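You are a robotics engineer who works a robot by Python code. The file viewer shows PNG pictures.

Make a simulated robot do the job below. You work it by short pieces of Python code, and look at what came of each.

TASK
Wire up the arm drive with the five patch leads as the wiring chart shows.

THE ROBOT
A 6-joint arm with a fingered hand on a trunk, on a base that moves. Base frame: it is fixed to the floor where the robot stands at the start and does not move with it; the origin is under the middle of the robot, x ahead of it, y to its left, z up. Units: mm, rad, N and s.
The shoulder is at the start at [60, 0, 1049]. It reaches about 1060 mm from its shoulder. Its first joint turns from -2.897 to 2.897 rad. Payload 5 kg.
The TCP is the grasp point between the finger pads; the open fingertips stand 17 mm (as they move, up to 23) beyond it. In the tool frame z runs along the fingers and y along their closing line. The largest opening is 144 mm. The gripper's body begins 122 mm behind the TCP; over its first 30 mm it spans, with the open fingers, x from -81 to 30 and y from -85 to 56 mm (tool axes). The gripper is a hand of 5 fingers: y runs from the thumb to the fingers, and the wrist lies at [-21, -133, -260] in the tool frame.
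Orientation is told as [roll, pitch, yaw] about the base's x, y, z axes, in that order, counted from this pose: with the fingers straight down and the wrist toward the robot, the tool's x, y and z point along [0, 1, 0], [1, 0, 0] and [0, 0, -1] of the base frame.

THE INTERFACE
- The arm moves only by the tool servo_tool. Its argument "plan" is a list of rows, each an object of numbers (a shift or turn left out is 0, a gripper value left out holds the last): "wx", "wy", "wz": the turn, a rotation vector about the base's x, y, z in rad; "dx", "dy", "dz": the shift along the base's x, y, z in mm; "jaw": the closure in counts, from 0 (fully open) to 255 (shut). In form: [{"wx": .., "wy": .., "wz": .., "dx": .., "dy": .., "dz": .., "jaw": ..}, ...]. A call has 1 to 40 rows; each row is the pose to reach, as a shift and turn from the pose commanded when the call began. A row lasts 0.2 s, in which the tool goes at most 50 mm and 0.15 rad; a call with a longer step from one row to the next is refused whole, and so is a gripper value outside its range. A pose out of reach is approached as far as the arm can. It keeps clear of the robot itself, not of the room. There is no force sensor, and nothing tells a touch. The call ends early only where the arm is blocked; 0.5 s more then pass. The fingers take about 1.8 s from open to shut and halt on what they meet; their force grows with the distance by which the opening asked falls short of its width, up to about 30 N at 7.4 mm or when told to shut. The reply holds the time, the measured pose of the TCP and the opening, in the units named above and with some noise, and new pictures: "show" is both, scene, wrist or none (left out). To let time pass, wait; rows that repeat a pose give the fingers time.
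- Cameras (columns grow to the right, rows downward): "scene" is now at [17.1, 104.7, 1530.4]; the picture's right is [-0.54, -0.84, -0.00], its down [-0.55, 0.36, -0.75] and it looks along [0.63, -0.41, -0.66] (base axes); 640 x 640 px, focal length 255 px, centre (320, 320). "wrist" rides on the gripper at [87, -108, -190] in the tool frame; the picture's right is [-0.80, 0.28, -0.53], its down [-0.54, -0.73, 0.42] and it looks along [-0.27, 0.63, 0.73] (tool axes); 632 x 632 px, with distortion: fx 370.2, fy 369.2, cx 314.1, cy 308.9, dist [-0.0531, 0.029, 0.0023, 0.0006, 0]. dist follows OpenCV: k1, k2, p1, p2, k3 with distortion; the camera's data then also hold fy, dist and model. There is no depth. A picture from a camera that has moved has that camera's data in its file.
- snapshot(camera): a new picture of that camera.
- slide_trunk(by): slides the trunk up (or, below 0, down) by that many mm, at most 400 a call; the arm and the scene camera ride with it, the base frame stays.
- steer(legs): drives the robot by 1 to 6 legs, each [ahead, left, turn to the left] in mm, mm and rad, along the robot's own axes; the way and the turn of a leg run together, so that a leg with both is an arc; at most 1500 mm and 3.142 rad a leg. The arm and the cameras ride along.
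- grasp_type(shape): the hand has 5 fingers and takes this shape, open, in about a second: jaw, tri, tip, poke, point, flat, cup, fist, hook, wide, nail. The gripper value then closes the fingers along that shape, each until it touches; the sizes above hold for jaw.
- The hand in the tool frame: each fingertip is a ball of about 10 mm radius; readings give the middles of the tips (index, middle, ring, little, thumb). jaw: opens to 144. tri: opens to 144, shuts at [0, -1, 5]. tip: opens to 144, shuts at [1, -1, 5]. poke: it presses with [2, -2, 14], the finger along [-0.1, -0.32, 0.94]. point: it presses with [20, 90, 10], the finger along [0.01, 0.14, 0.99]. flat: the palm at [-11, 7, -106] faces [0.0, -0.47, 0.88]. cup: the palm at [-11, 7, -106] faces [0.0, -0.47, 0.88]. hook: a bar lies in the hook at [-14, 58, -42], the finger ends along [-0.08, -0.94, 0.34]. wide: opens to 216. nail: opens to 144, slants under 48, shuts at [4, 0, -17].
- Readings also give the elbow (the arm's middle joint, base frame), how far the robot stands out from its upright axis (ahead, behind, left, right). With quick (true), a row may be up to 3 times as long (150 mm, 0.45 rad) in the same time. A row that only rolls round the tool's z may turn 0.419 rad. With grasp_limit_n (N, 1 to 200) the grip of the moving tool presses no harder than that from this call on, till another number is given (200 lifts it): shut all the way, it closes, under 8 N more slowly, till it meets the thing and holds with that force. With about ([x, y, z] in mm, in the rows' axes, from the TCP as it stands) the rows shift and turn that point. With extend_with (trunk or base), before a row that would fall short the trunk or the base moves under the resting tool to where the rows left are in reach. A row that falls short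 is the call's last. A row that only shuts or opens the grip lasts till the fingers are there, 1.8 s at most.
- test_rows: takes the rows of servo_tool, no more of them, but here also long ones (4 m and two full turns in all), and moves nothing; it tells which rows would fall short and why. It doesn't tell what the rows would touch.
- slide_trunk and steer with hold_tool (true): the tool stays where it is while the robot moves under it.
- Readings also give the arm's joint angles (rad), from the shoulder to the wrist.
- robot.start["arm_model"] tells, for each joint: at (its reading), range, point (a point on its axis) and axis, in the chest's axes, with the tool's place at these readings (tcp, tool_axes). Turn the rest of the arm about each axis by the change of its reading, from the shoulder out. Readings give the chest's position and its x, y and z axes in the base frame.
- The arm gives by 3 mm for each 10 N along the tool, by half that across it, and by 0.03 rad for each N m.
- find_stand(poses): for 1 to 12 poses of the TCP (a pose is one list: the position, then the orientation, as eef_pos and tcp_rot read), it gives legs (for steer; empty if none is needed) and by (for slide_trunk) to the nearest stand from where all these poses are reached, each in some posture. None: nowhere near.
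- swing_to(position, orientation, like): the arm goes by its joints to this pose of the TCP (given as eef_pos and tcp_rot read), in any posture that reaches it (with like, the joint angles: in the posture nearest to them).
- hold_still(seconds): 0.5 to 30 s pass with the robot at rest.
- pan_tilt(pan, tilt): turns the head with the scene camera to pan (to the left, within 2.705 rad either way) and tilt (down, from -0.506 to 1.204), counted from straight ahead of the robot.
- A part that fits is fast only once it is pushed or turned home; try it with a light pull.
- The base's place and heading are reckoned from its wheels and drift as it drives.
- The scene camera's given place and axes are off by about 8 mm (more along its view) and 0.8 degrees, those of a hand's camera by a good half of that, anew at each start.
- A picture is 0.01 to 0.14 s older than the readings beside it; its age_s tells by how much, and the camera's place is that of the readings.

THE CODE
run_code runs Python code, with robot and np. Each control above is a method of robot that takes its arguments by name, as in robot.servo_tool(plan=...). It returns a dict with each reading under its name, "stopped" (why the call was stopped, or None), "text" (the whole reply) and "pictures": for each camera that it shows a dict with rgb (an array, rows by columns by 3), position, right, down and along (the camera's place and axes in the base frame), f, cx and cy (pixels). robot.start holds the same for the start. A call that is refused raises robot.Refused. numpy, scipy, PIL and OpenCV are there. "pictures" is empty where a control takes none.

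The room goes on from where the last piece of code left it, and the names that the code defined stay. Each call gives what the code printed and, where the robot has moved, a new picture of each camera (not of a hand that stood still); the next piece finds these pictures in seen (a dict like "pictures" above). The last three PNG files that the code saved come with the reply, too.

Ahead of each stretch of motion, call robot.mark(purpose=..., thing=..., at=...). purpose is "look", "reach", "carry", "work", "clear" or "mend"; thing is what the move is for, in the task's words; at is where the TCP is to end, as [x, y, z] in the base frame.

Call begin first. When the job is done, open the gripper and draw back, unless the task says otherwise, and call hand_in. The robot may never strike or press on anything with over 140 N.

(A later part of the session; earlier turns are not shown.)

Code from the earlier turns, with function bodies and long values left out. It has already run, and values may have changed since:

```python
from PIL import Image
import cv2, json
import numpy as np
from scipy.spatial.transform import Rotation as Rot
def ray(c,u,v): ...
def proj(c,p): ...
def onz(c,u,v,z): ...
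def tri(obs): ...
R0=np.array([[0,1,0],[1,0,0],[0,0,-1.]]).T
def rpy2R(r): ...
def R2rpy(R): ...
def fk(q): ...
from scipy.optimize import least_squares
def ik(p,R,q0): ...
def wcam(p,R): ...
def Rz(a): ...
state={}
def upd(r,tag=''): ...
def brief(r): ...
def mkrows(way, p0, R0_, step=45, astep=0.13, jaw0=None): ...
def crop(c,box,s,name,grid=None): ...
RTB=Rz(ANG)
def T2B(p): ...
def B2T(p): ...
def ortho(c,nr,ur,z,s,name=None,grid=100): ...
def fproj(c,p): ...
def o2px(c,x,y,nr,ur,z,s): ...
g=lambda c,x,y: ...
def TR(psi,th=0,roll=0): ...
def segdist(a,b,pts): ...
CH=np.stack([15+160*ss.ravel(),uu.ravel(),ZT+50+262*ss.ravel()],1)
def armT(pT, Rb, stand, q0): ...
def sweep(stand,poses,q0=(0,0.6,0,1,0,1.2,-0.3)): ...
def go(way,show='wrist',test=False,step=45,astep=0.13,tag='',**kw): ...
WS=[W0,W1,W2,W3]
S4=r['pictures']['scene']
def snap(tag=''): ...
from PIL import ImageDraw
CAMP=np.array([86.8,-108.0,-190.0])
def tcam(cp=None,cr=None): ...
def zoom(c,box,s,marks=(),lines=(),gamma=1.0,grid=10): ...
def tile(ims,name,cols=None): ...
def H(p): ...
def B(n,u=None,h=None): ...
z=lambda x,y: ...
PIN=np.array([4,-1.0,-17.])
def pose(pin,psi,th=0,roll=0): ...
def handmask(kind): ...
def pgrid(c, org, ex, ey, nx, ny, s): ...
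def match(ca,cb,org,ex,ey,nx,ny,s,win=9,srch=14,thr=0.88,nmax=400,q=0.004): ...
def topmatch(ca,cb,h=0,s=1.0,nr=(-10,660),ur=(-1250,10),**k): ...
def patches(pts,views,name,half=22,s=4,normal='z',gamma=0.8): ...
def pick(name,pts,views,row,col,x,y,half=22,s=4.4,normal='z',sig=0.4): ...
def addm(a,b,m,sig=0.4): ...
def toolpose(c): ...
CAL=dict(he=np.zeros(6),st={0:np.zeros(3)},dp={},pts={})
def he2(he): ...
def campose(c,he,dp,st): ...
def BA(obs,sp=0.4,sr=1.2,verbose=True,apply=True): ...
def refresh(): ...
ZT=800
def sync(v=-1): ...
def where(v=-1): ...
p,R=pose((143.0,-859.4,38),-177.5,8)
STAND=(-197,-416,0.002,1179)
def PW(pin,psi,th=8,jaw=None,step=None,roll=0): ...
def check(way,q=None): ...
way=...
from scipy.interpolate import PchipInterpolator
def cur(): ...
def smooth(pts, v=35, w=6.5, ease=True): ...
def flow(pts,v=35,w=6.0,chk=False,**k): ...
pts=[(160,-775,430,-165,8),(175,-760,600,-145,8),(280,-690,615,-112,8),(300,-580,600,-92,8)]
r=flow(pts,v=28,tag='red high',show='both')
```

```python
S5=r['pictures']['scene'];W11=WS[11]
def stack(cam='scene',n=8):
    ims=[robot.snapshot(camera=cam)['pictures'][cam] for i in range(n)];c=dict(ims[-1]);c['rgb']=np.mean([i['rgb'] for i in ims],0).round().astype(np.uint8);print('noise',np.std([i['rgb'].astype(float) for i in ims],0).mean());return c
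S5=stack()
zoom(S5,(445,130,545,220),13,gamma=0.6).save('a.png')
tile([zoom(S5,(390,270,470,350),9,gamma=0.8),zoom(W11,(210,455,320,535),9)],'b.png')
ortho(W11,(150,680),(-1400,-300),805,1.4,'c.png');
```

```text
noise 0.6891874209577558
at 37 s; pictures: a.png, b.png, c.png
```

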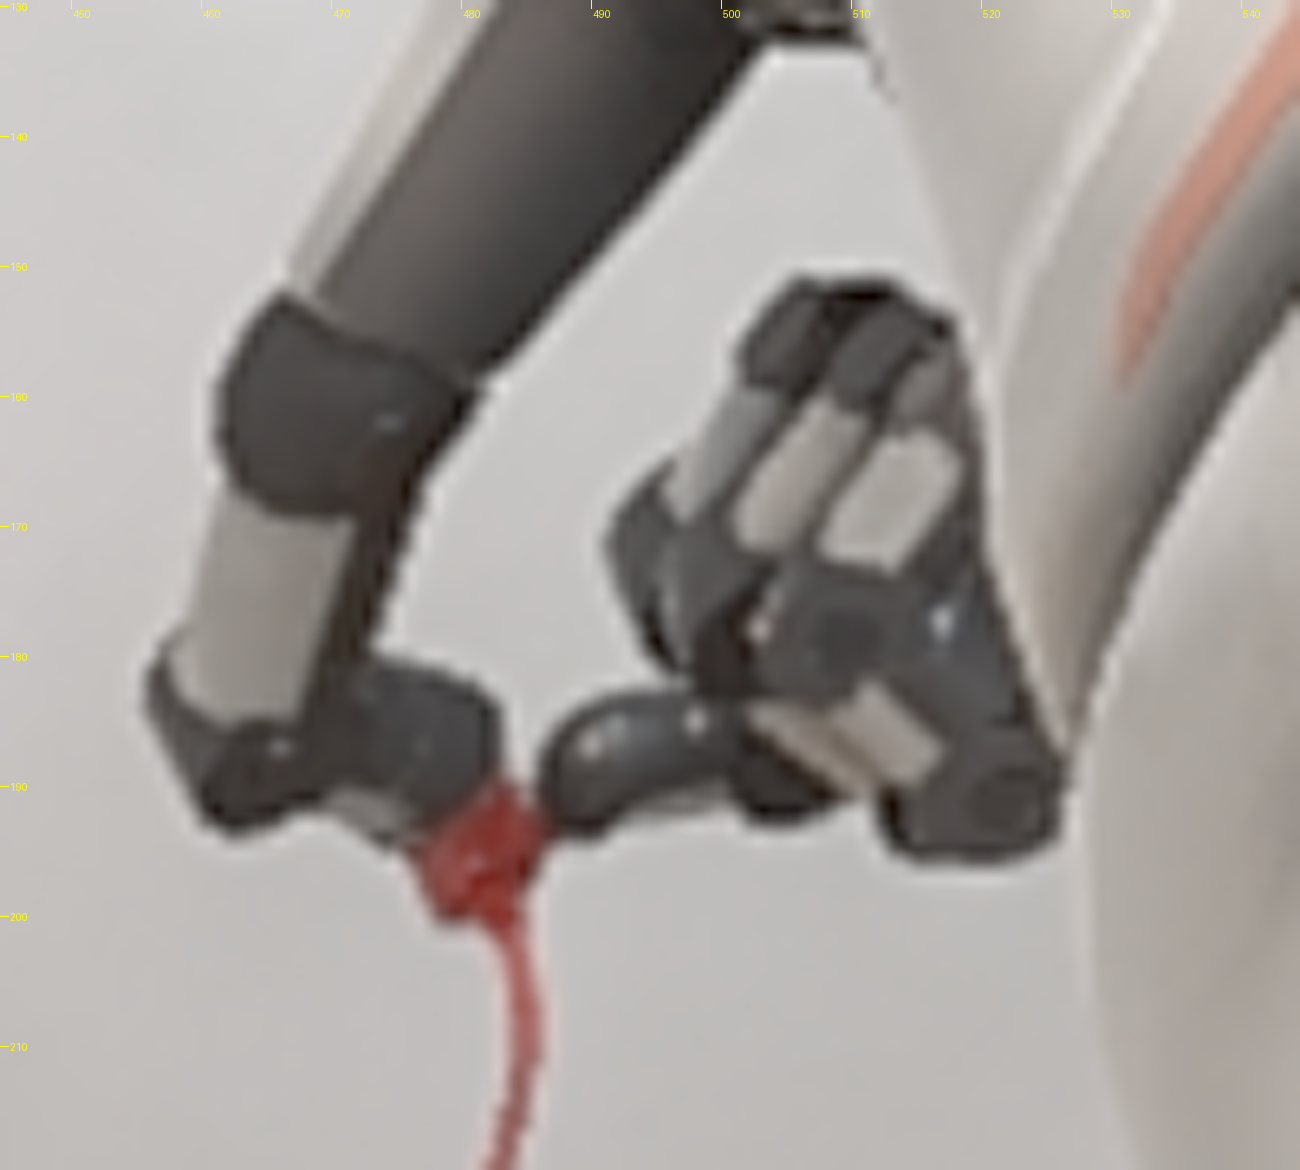

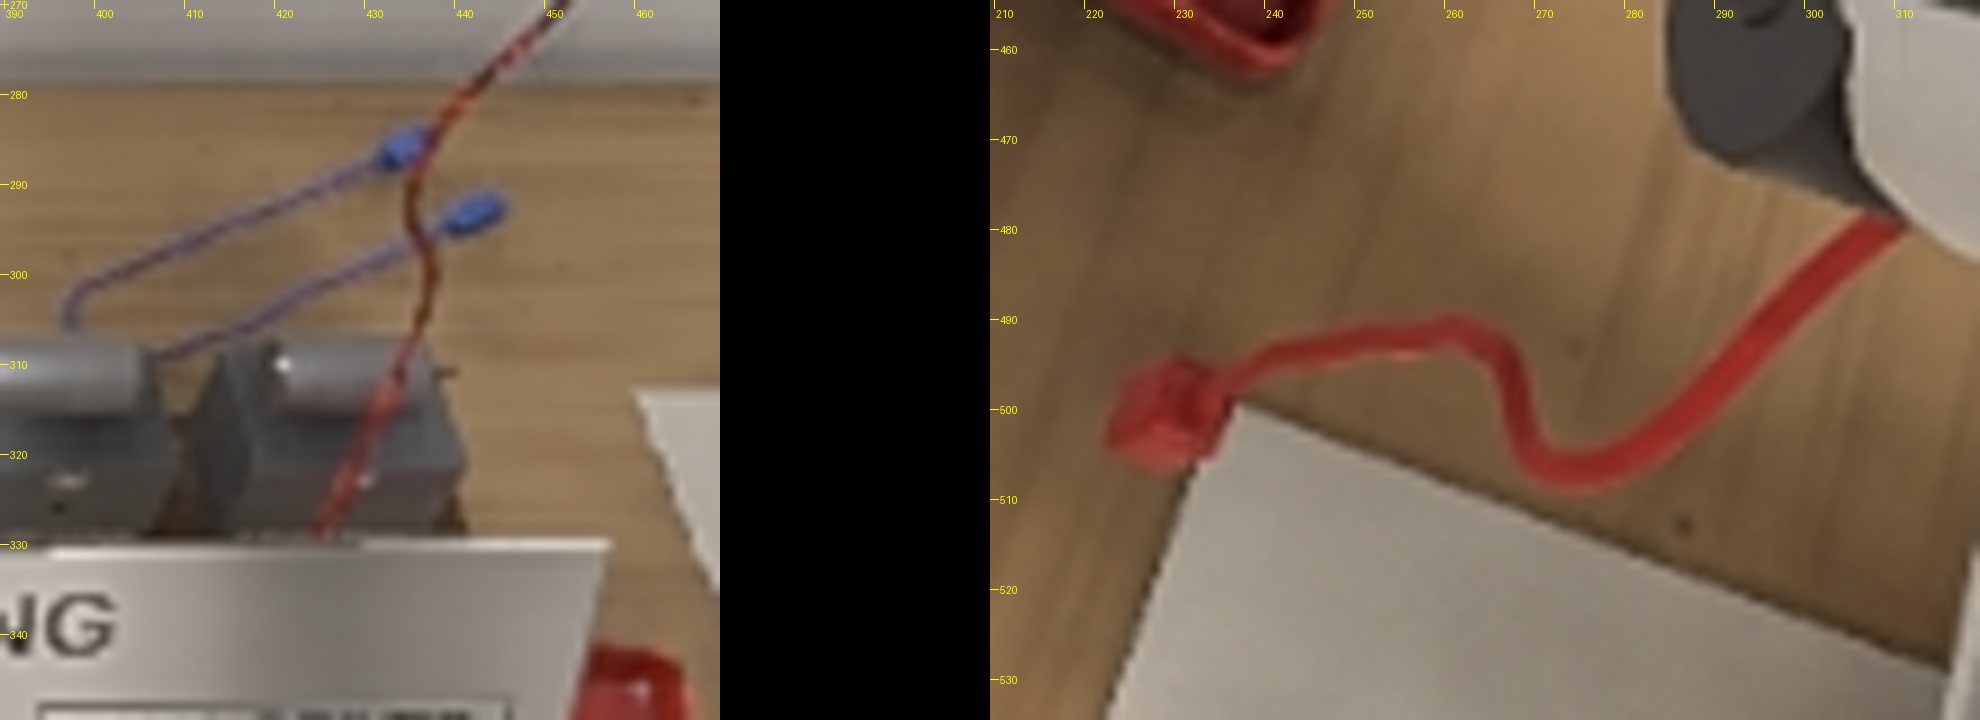

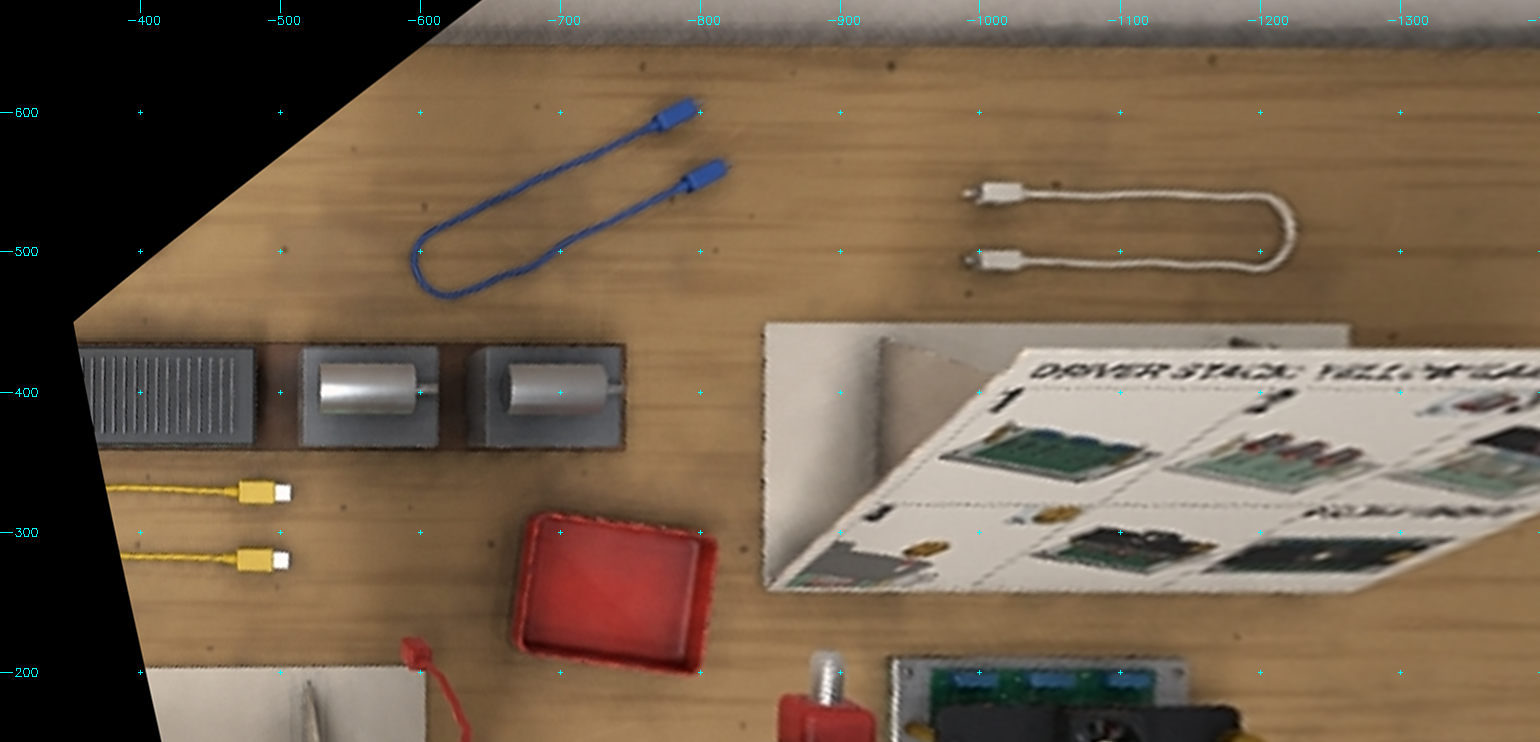

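```python
from scipy.spatial import ConvexHull
from scipy.ndimage import map_coordinates
def fib(n):
    i=np.arange(n)+0.5;z=1-2*i/n;a=np.pi*(1+5**.5)*i;r=np.sqrt(1-z*z);return np.stack([r*np.cos(a),r*np.sin(a),z],1)
SPH=np.r_[fib(90),np.eye(3),-np.eye(3)]
def rbox(x0,x1,w,h,r):
    c=np.array([(x,y,z) for x in(x0+r,x1-r) for y in(-w/2+r,w/2-r) for z in(-h/2+r,h/2-r)]);return (c[:,None]+r*SPH[None]).reshape(-1,3)
def rev(prof):
    a=np.linspace(0,2*np.pi,24,endpoint=False);return np.concatenate([np.stack([np.full(24,x),r*np.cos(a),r*np.sin(a)],1) for x,r in prof])
# plug frame: x along the pin, origin at the middle of the body's front face, z up
def parts(D):
    body=rbox(-D['L'],0,D['W'],D['H'],D['r'])
    if 'd' in D: pin=rev([(0,D['d']/2),(D['l']-D['c'],D['d']/2),(D['l'],D['d']/2-D['c'])])
    else: pin=np.r_[rbox(-0.5,D['l']-D['c'],D['w'],D['t'],0.3),rbox(-0.5,D['l'],D['w']-2*D['c'],D['t']-2*D['c'],0.3)]
    boot=rev([(-D['L'],D['b0']/2),(-D['L']-D['bl'],D['b1']/2)])
    return [body,pin,boot]
def hull2(uv): return uv[ConvexHull(uv).vertices]
def contour(c,D,p,R,use=(0,1,2),stepx=1.0):
    ps=parts(D);uvs=[fproj(c,x@R.T+p) for x in ps];hs=[hull2(u) for u in uvs];out=[]
    front=(np.array(c['position'])-p)@R[:,0]>0
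    for k in use:
        idx=ConvexHull(uvs[k]).vertices;P2=uvs[k][idx];E=np.roll(P2,-1,0)-P2;Ln=np.linalg.norm(E,axis=1);S=np.r_[0,np.cumsum(Ln)]
        for s in np.arange(0.3,S[-1],stepx):
            j=np.searchsorted(S,s)-1;t=(s-S[j])/Ln[j];q=P2[j]+t*E[j];n=np.array([E[j,1],-E[j,0]])/Ln[j];ia,ib=idx[j],idx[(j+1)%len(idx)];ok=True
            x=ps[k][ia,0]*(1-t)+ps[k][ib,0]*t
            for m in range(3):
                if m==k: continue
                dd=cv2.pointPolygonTest(hs[m].astype(np.float32),(float(q[0]),float(q[1])),True)
                if dd>-2.0 and not(k==1 and m==0 and front and dd>2 and x>0.8): ok=False
            if ok: out.append((k,ia,ib,t,q,n))
    return out
def edges(c,con,rng=2.5,occ=None):
    img=c['rgb'].astype(np.float32);ts=np.arange(-rng-2.2,rng+2.21,0.2);out=[]
    for k,ia,ib,t,q,n in con:
        if occ is not None and (not(0<=q[0]<631 and 0<=q[1]<631) or occ[int(round(q[1])),int(round(q[0]))]): continue
        tv=np.array([-n[1],n[0]]);pr=0
        for o in(-0.7,0,0.7):
            xy=q+o*tv+ts[:,None]*n;pr=pr+np.stack([map_coordinates(img[...,j],[xy[:,1],xy[:,0]],order=1) for j in range(3)],1)/3
        w=5;g=np.linalg.norm(pr[2*w:]-pr[:-2*w],axis=1);tt=ts[w:-w];sc=g*np.exp(-0.5*(tt/(rng*0.9))**2)*(np.abs(tt)<=rng);i=sc.argmax()+w
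        a,b=max(i-8,0),min(i+8,len(ts)-1);dv=pr[b]-pr[a];ct=np.linalg.norm(dv)
        if ct<14: continue
        fr=np.clip((pr[a:b+1]-pr[a])@dv/ct**2,0,1);e=ts[b]-np.trapezoid(fr,ts[a:b+1])
        out.append((k,ia,ib,t,q+e*n,n,min(1,ct/45)))
    return out
def fitplug(views,D,p0,R0_,sp,sr,free={},rngs=(3,2,1.3,1.0),use=(0,1,2),sig=0.35,extra=None):
    # views: (camera, occlusion mask); sp,sr: prior sigmas along the plug's axes (mm, deg)
    keys=list(free);x=np.zeros(6+len(keys))
    def un(x):
        DD=dict(D);DD.update({k:D[k]+x[6+i] for i,k in enumerate(keys)});return DD,p0+R0_@x[:3],R0_@Rot.from_rotvec(np.radians(x[3:6])).as_matrix()
    for rg in rngs:
        DD,p,R=un(x);ES=[edges(c,contour(c,DD,p,R,use),rg,oc) for c,oc in views]
        def f(x):
            DD,p,R=un(x);ps=parts(DD);res=[]
            for (c,oc),E in zip(views,ES):
                if not E: continue
                X=np.array([ps[k][ia]*(1-t)+ps[k][ib]*t for k,ia,ib,t,q,n,w in E]);uv=fproj(c,X@R.T+p)
                e=((uv-np.array([e[4] for e in E]))*np.array([e[5] for e in E])).sum(1)*np.array([e[6] for e in E])/sig
                res.append(np.sign(e)*np.sqrt(np.log1p(e*e))*0.7)
            return np.r_[np.concatenate(res),x[:3]/sp,x[3:6]/sr,x[6:]/[free[k] for k in keys],extra(DD,p,R) if extra else []]
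        s=least_squares(f,x,diff_step=None,x_scale=1.0,method='lm');x=s.x
    sd=np.sqrt(np.diag(np.linalg.inv(s.jac.T@s.jac)));DD,p,R=un(x)
    return dict(D=DD,p=p,R=R,x=x,sd=sd,E=ES,cost=2*s.cost,n=sum(map(len,ES)))
def showfit(c,F,i=0,s=9,half=(45,35),gamma=0.7):
    hs=[hull2(fproj(c,x@F['R'].T+F['p'])) for x in parts(F['D'])];m=fproj(c,F['p']-F['R'][:,0]*12)[0]
    return zoom(c,(m[0]-half[0],m[1]-half[1],m[0]+half[0],m[1]+half[1]),s,marks=[e[4] for e in F['E'][i]] if i is not None else [],lines=[np.r_[h,h[:1]] for h in hs],gamma=gamma)
def dark_occ(c,grow=3):
    # the fingers: grey, and inside the hand's outline
    a=cv2.GaussianBlur(c['rgb'].astype(np.float32),(0,0),0.7);mx=a.max(2);sat=(mx-a.min(2))/(mx+8)
    m=((sat<0.3)&~c['mask']).astype(np.uint8);m=cv2.morphologyEx(m,cv2.MORPH_OPEN,np.ones((7,7),np.uint8))
    return m
def capsule_occ(tips,grow=2.0):
    # tips: pixel centres of the index and thumb tips
    m=np.zeros((632*4,632*4),np.uint8);I=lambda p:tuple(int(round(4*v+1.5)) for v in p)
    (a,b)=np.array(tips[0]),np.array(tips[1])
    cv2.line(m,I(a),I(a+[20,-38]),1,int(8*(16+grow)));cv2.line(m,I(b),I(b+[-1,45]),1,int(8*(19.3+grow)))
    cv2.circle(m,I(a+[-12,8]),int(4*(4+grow)),1,-1)
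    cv2.fillPoly(m,[np.array([I(p) for p in[(352,400),(352,350),(420,300),(420,520),(345,520)]])],1)
    return m[2::4,2::4]>0
DRED=dict(L=26,W=11.5,H=11.5,r=1.2,d=5.5,l=9.5,c=0.8,b0=7,b1=4.5,bl=9)
def Rplug(psi): return RTB@Rz(np.radians(psi+90))
refresh()
OC_OPEN=capsule_occ([(332.3,351),(314.3,415.5)])
views=[(WS[5],None),(WS[6],OC_OPEN),(WS[7],OC_OPEN)]
F0=fitplug(views,DRED,B(143.9,-876.2,5.7),Rplug(-177.5),[2,2,1],[0.1,0.1,3],free=dict(L=2,W=1,H=1,r=0.5,d=0.5,l=1,c=0.4,b0=1,b1=1,bl=2))
print({k:round(v,2) for k,v in F0['D'].items()},H(F0['p']),F0['x'][:6],F0['sd'],F0['cost'],F0['n'])
tile([showfit(v[0],F0,i,s=8) for i,v in enumerate(views)],'a.png',2)
```

```text
{'L': np.float64(27.08), 'W': np.float64(11.52), 'H': np.float64(13.62), 'r': np.float64(0.74), 'd': np.float64(5.04), 'l': np.float64(8.97), 'c': np.float64(1.0), 'b0': np.float64(8.32), 'b1': np.float64(5.46), 'bl': np.float64(8.53)} [ 144.324 -876.292    5.885] [ 0.11   0.419  0.185 -0.004 -0.012 -0.142] [0.131 0.174 0.335 0.1   0.1   0.145 0.246 0.322 0.539 0.381 0.105 0.175
 0.212 0.456 0.294 0.312] 50.836702912690235 338
at 37 s; pictures: a.png
```

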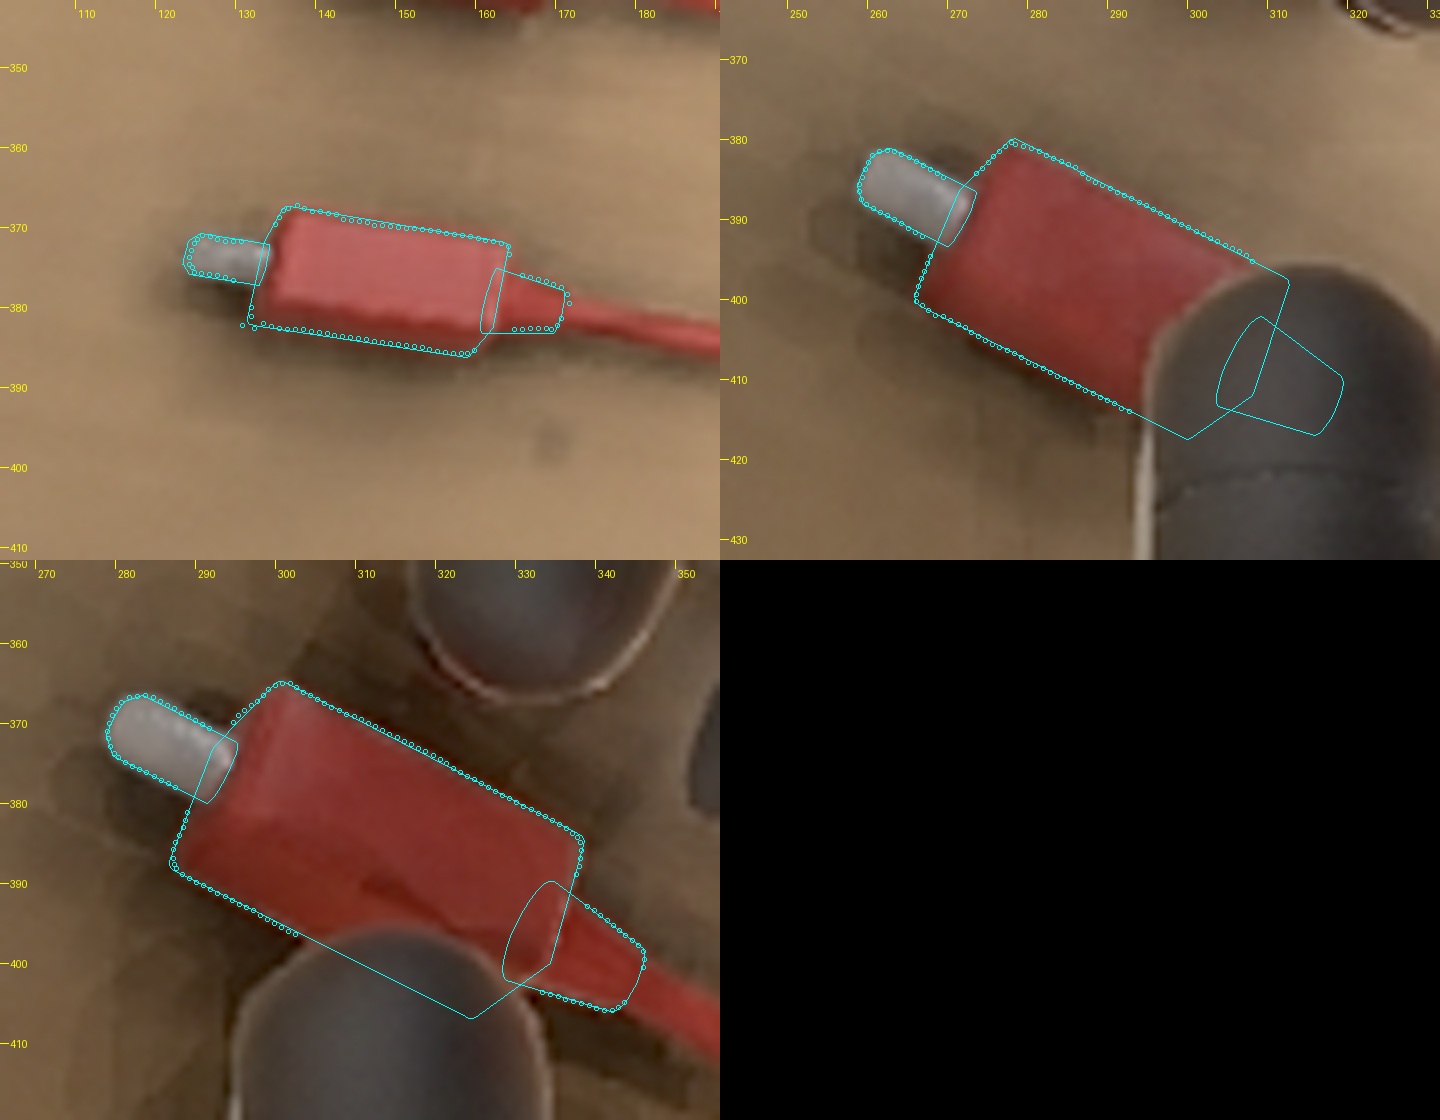

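```python
DRED=dict(L=27,W=12,H=12,r=0.6,d=5.1,l=9.0,c=0.9,b0=8.3,b1=5.3,bl=8.5)
F0=fitplug(views,DRED,B(143.9,-876.2,6),Rplug(-177.5),[2,2,0.3],[0.1,0.1,3]);print(H(F0['p']),F0['cost'])
def intool(c):
    d=tcam(*he2(CAL['he']));d['rgb']=c['rgb'];return d
def ypr(R): # plug axes in the tool frame -> yaw (to +y), pitch (nose to +z, down), roll
    return np.degrees([np.arcsin(R[1,0]),np.arctan2(R[2,0],R[0,0]),np.arcsin(R[1,2])])
def Rin(yaw,pitch,roll=0): return Rot.from_euler('ZYX',np.radians([yaw,-pitch,roll])).as_matrix()@np.diag([1,-1,-1])
OC_SHUT=capsule_occ([(326.3,362.5),(317.7,402.5)])
c=WS[8];pT=c['tR'].T@(F0['p']-c['tp']);RT=c['tR'].T@F0['R'];print('on table in tool 8',pT,ypr(RT),pT-15*RT[:,0])
G0=pT-15*RT[:,0]
def fithand(c,D,G,R,back=15,sz=0.7,syaw=2.5,yaw0=-2,spitch=10,sroll=3,occ=None,more=[],**k):
    ex=lambda DD,p,R_:[((p-back*R_[:,0])[2]-G[2])/sz,(ypr(R_)[0]-yaw0)/syaw]
    F=fitplug([(intool(c),OC_SHUT if occ is None else occ)]+more,D,G+back*R[:,0],R,[5,5,8],[sroll,spitch,10],extra=ex,**k)
    F['G']=F['p']-back*F['R'][:,0];F['tip']=F['p']+D['l']*F['R'][:,0];print('G',F['G'].round(2),'tip',F['tip'].round(2),'ypr',ypr(F['R']).round(1),'sd',F['sd'][:6].round(2),'cost %.0f/%d'%(F['cost'],F['n']));return F
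Fs=[fithand(WS[k],DRED,G0+[0,0,0 if k==8 else 1],RT) for k in (8,9,10,11)]
def camtool(S,c):
    d={k:S[k] for k in('f','cx','cy','rgb')};R=c['tR'];d.update(position=R.T@(S['position']-c['tp']),right=R.T@S['right'],down=R.T@S['down'],along=R.T@S['along']);return d
St=camtool(S5,W11);print(St['position'],fproj(St,[(5,12.7,-16.3),(3,-15.3,-17.3)]))
tile([showfit(intool(WS[k]),F,0,s=8) for k,F in zip((8,9,10,11),Fs)],'a.png',2)
hs=[hull2(fproj(St,x@Fs[3]['R'].T+Fs[3]['p'])) for x in parts(DRED)]
zoom(St,(455,170,515,215),22,marks=[(*q,5.2) for q in fproj(St,[(5,12.7,-16.3),(3,-15.3,-17.3)])],lines=[np.r_[h,h[:1]] for h in hs],gamma=0.6).save('b.png')
```

```text
[ 144.482 -876.271    6.214] 58.02099425565805
on table in tool 8 [17.971 -2.271 -3.184] [0.333 8.522 0.476] [ 3.137 -2.358 -5.407]
G [ 3.08 -1.89 -5.63] tip [26.9  -2.84 -2.9 ] ypr [-2.3  6.5  3.3] sd [0.17 0.48 0.85 1.94 1.33 0.83] cost 12/95
G [ 3.14 -1.64 -4.2 ] tip [26.8  -3.   -0.47] ypr [-3.2  9.  -0.9] sd [0.18 0.49 0.88 1.58 1.45 0.8 ] cost 13/98
G [ 2.93 -2.   -3.98] tip [26.63 -4.   -0.78] ypr [-4.8  7.7 -0.2] sd [0.17 0.45 0.82 1.31 1.25 0.7 ] cost 17/97
G [ 3.6  -1.98 -4.1 ] tip [27.45 -2.33 -1.45] ypr [-0.8  6.4 -3.2] sd [0.16 0.48 0.85 1.25 1.33 0.74] cost 19/96
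[-448.274 -301.75  -327.104] [[497.462 186.51 ]
 [482.894 186.423]]
at 37 s; pictures: a.png, b.png
```

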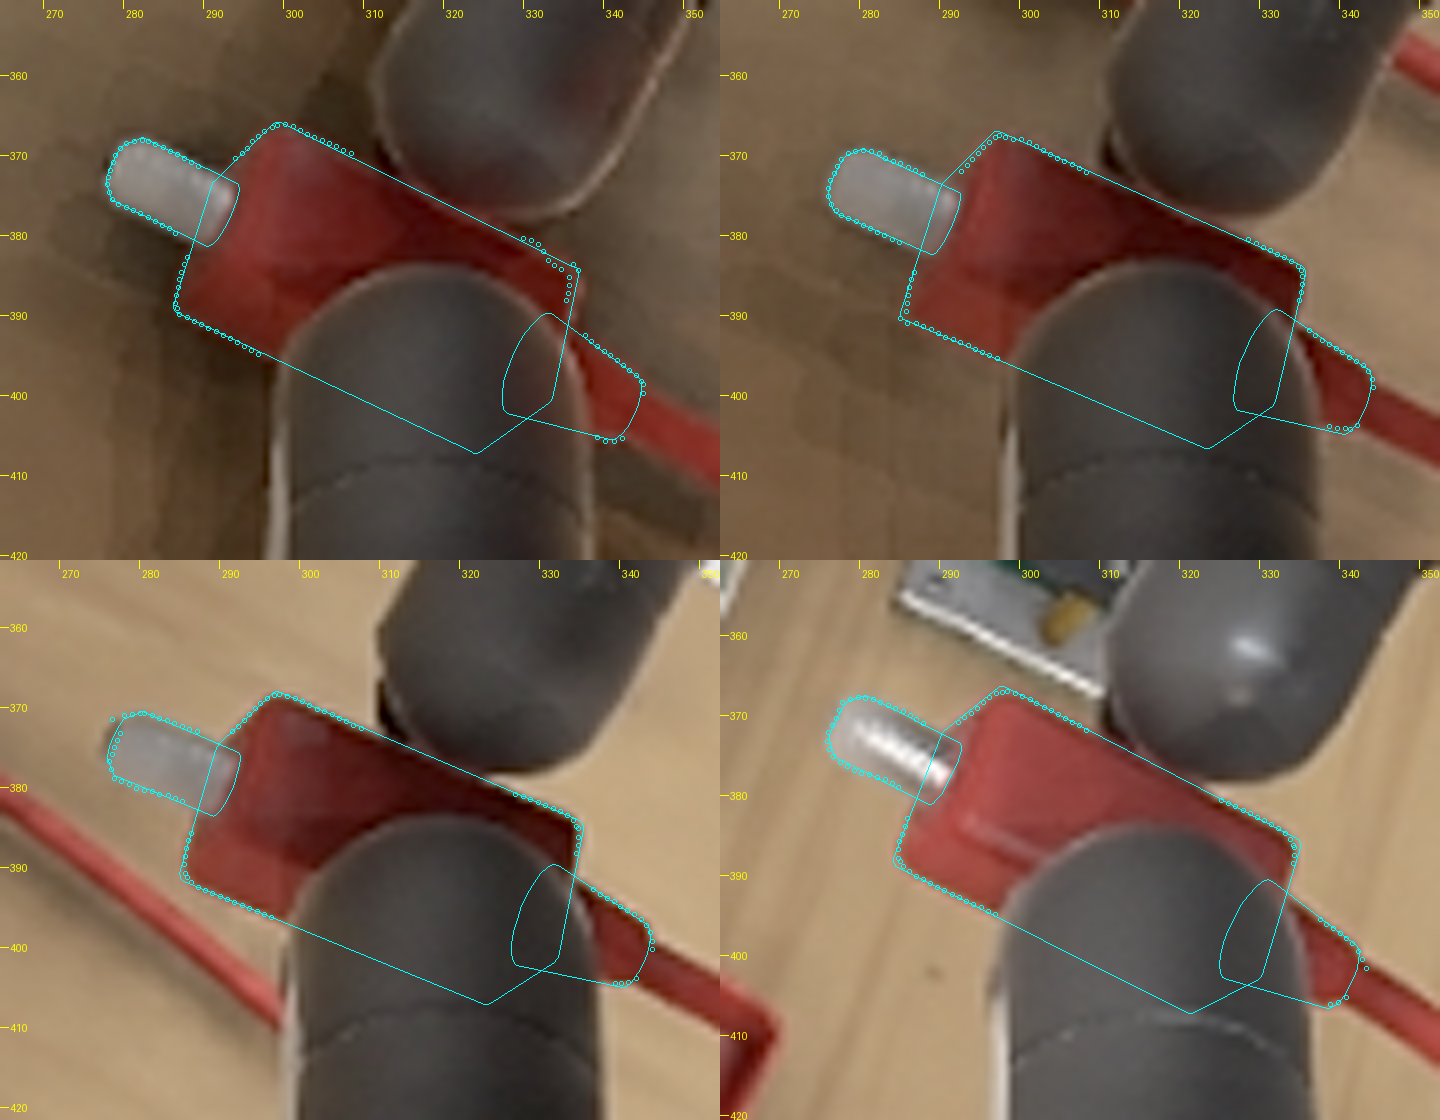

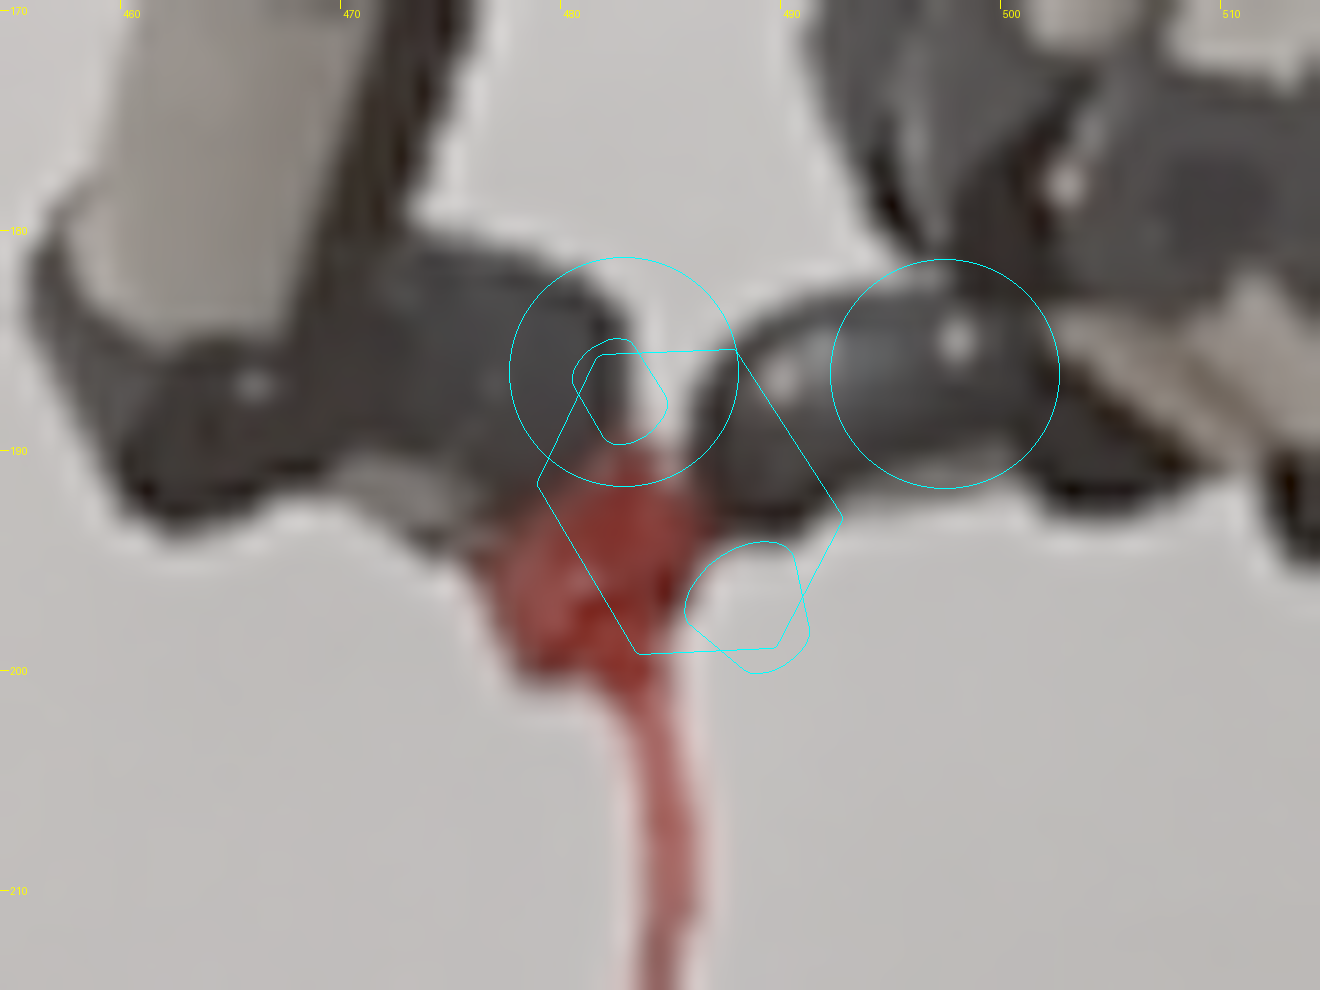

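```python
pts=[(302,-570,530,-90,8),(304,-525,480,-90,8),(305,-410,430,-90,8),(305,-270,385,-90,8),(295,-125,335,-90,10),(262,-55,210,-90,17),(220,-50,95,-90,27)]
flow(pts,v=30,chk=True)
r=flow(pts,v=30,tag='survey1',show='both');print(r['fingertips']);where()
crop(WS[-1],(0,0,632,632),2.4,'a.png')
```

```text
30 rows
[ 302. -570.  530.] [ 0.06 -0.19  0.    1.78 -1.16  1.69  1.1 ] err 0 chart: fore 450 upper 302 wrist 345 hand 247 maxn 361
[ 304. -525.  480.] [-0.06 -0.19  0.    1.9  -1.17  1.66  1.28] err 0 chart: fore 410 upper 302 wrist 298 hand 199 maxn 362
[ 305. -410.  430.] [-0.34 -0.11  0.    1.94 -1.2   1.76  1.54] err 0 chart: fore 364 upper 302 wrist 251 hand 152 maxn 363
[ 305. -270.  385.] [-0.62  0.1   0.    1.82 -1.18  1.87  1.76] err 0 chart: fore 323 upper 302 wrist 209 hand 113 maxn 363
[ 295. -125.  335.] [-0.86  0.37  0.    1.6  -1.16  1.95  1.95] err 0 chart: fore 312 upper 302 wrist 180 hand 59 maxn 360
[262. -55. 210.] [-1.02  0.59  0.    1.63 -1.07  1.7   2.4 ] err 0 chart: fore 262 upper 302 wrist 156 hand 27 maxn 337
[220. -50.  95.] [-1.15  0.76  0.    1.75 -1.08  1.45  2.88] err 0 chart: fore 238 upper 302 wrist 166 hand 69 maxn 278
t 43.7 T [222.7 -51.5  76.6] err [-1.6 -0.2 -1.4] [-6. -4. -0.] w 5.3 q [-1.147, 0.763, 0.0, 1.745, -1.087, 1.459, 2.883]
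W 12
[[5.3, 12.8, -16.7], [-11.9, -2.6, -83.7], [-35.7, -6.0, -92.7], [-53.6, -7.9, -99.3], [2.8, -15.9, -17.1]]
pin [218.38 -50.3   94.52] psi -89.97 th 27.29 roll 0.33
at 44 s; pictures: scene, wrist, a.png
```

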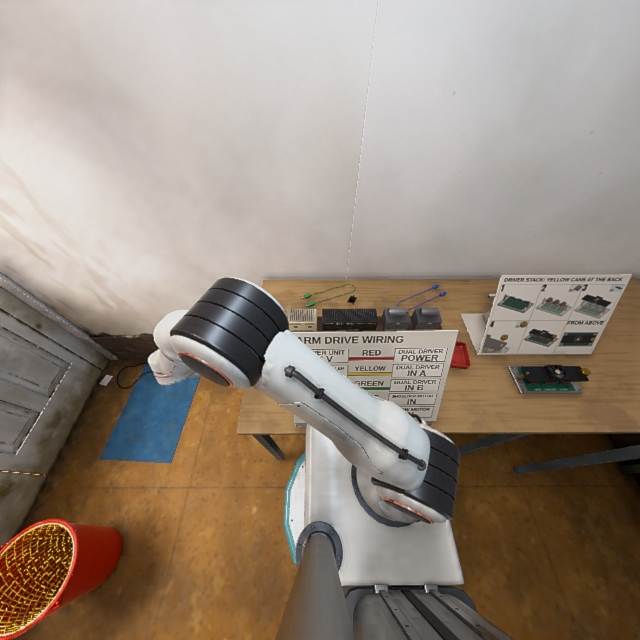

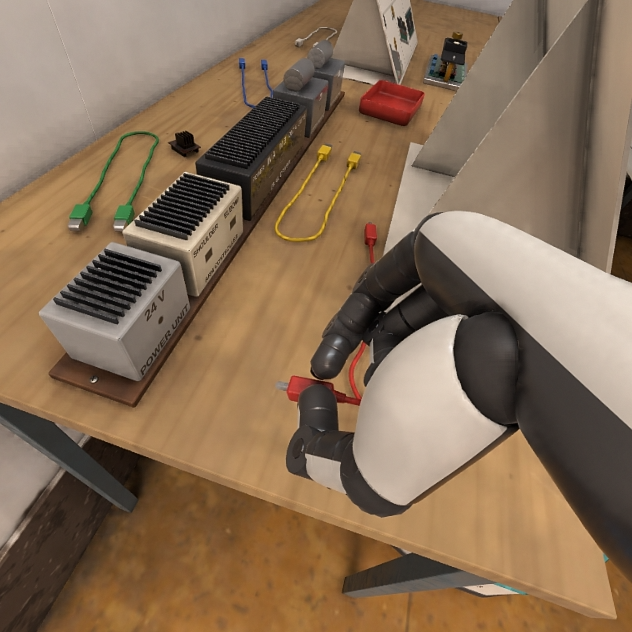

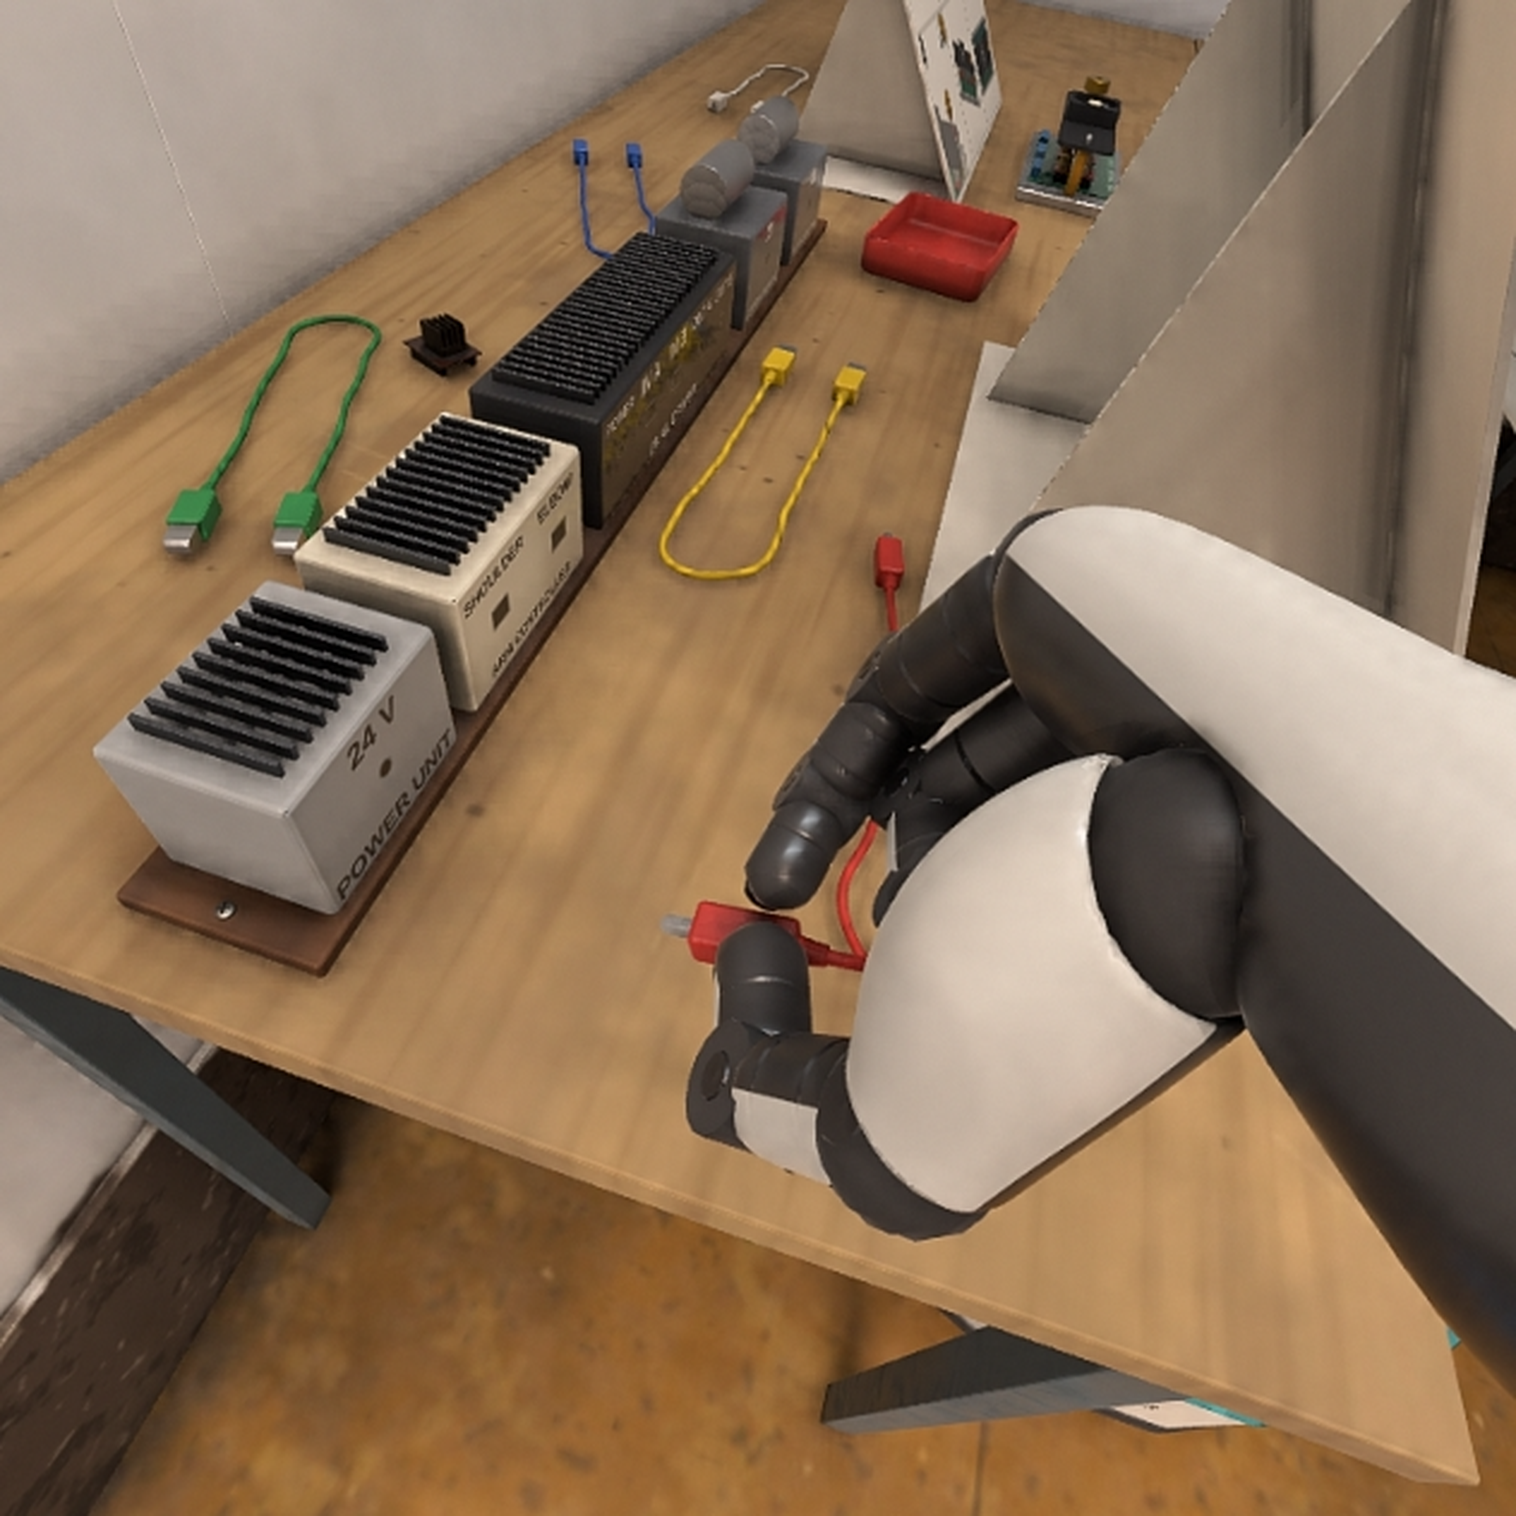

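```python
W12=WS[12];W12['rgb']=stack('wrist',4)['rgb']
for pit in (15,35):
    F=fithand(W12,DRED,G0+[0,0,1],Rin(-3,pit),spitch=20,rngs=(5,4,3,2,1.3,1.0))
showfit(intool(W12),F,0,s=12).save('a.png')
def face(c,n,ur,hr,s,gamma=0.8,grid=10):
    im,mk,uv=pgrid(c,(n,ur[1],hr[1]),(0,-1,0),(0,0,-1),int((ur[1]-ur[0])*s),int((hr[1]-hr[0])*s),s)
    im=Image.fromarray((255*(im/255)**gamma).astype(np.uint8));d=ImageDraw.Draw(im)
    for u in range(-(-int(ur[0])//grid)*grid,int(ur[1]),grid):
        X=(ur[1]-u)*s;d.line([X,0,X,6],fill='cyan')
        if u%(2*grid)==0: d.text((X-10,7),str(u),fill='cyan')
    for h in range(-(-int(hr[0])//grid)*grid,int(hr[1]),grid): Y=(hr[1]-h)*s;d.line([0,Y,6,Y],fill='cyan');d.text((8,Y-5),str(h),fill='cyan')
    return im
S4['mask']=np.ones((640,640),bool)
tile([face(W12,368,(-260,-10),(0,90),6),face(W12,368,(-500,-250),(0,90),6,gamma=0.5)],'b.png',1)
```

```text
noise 4.5313060802818494
G [ 2.03 -3.47 -3.47] tip [20.13 -2.62 12.27] ypr [ 2.  41.  -5.1] sd [0.14 0.31 0.62 1.08 1.25 0.66] cost 30/115
G [ 2.05 -3.48 -3.49] tip [20.04 -2.56 12.37] ypr [ 2.2 41.4 -5.1] sd [0.16 0.3  0.61 1.09 1.23 0.58] cost 27/115
at 44 s; pictures: a.png, b.png
```

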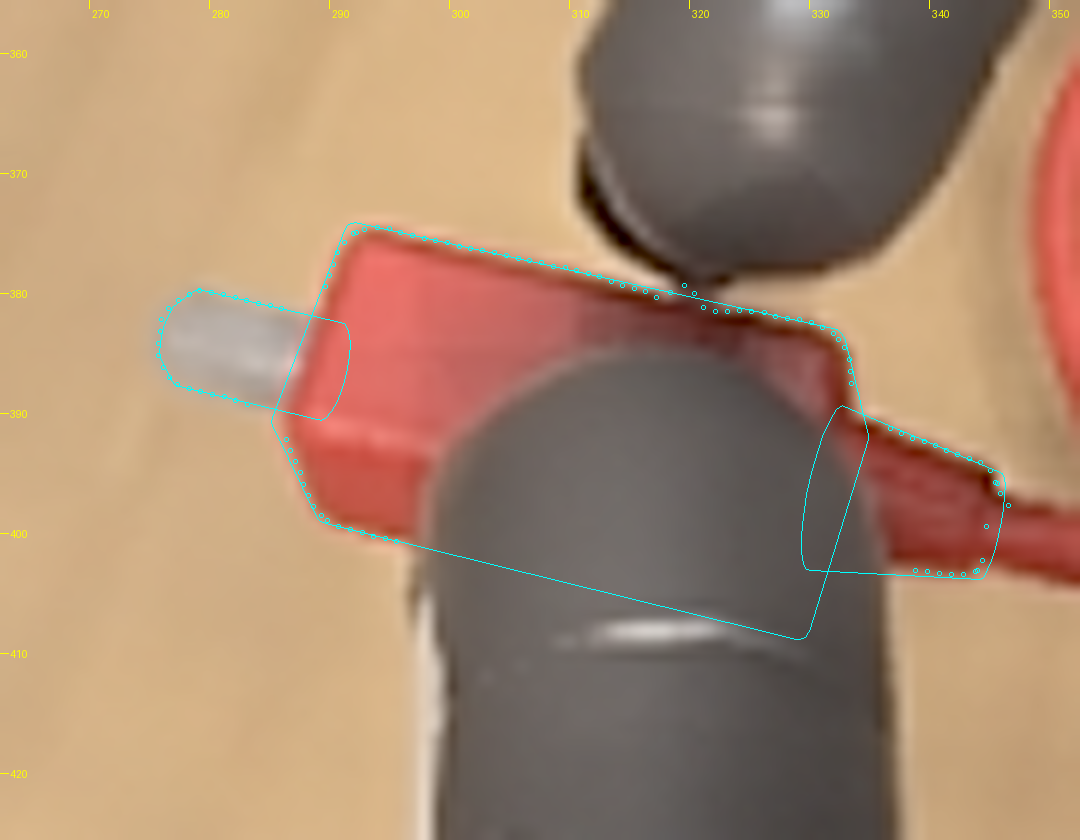

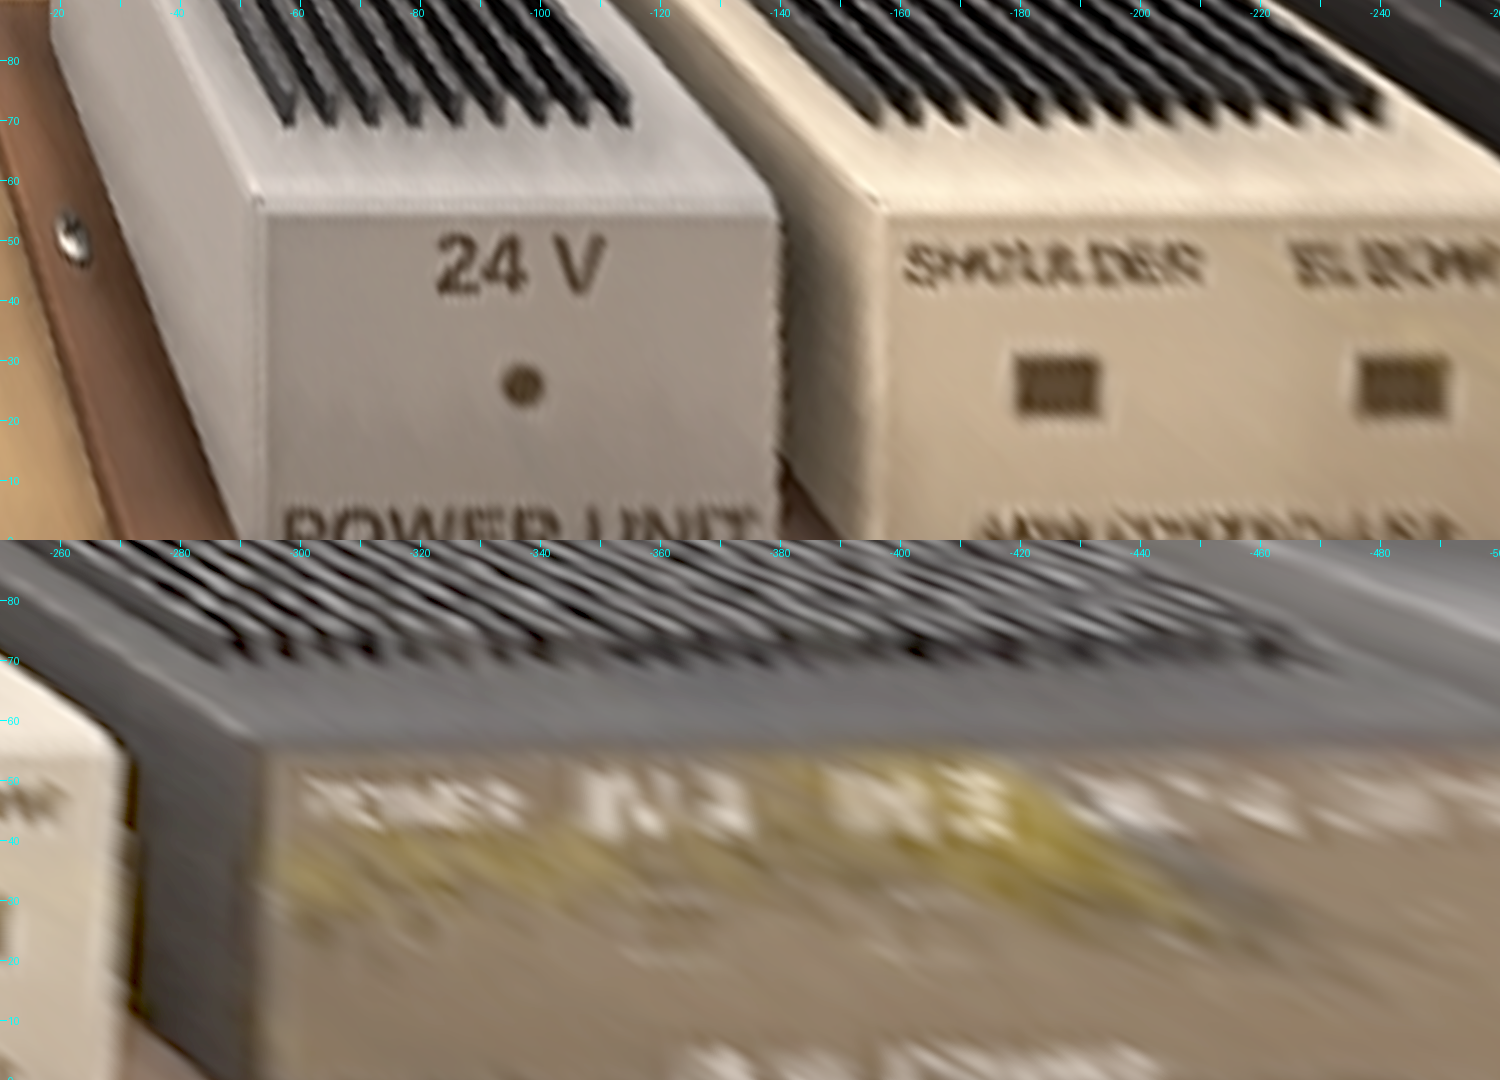

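```python
for c in WS[8:]:
    m=c['mask'].astype(np.uint8);cv2.rectangle(m,(268,360),(365,425),0,-1);c['mask']=m>0
def auto(a,b,h,s,**k):
    m=topmatch(WS[a],WS[b],h=h,s=s,**k);good=[]
    for ua,ub,sc in m:
        p,e=tri([(WS[a],*ua),(WS[b],*ub)])
        if e[0]<2.5: good.append((ua,ub,sc))
    print(a,b,len(m),len(good));return good
for a,b in [(7,9),(9,10),(6,10),(5,10)]:
    for h in (12,55): addm(a,b,auto(a,b,h,1.3,nr=(0,320),ur=(-1150,-700),srch=8),0.5)
refresh()
ims=[ortho(WS[k],(150,680),(-760,20),ZT+0,2.0) for k in (12,3)]
Image.fromarray(ims[0]).save('a.png');Image.fromarray(ims[1]).save('b.png')
```

```text
7 9 20 20
7 9 21 20
9 10 14 14
9 10 8 8
6 10 14 14
6 10 12 12
5 10 13 13
5 10 9 9
at 44 s; pictures: a.png, b.png
```

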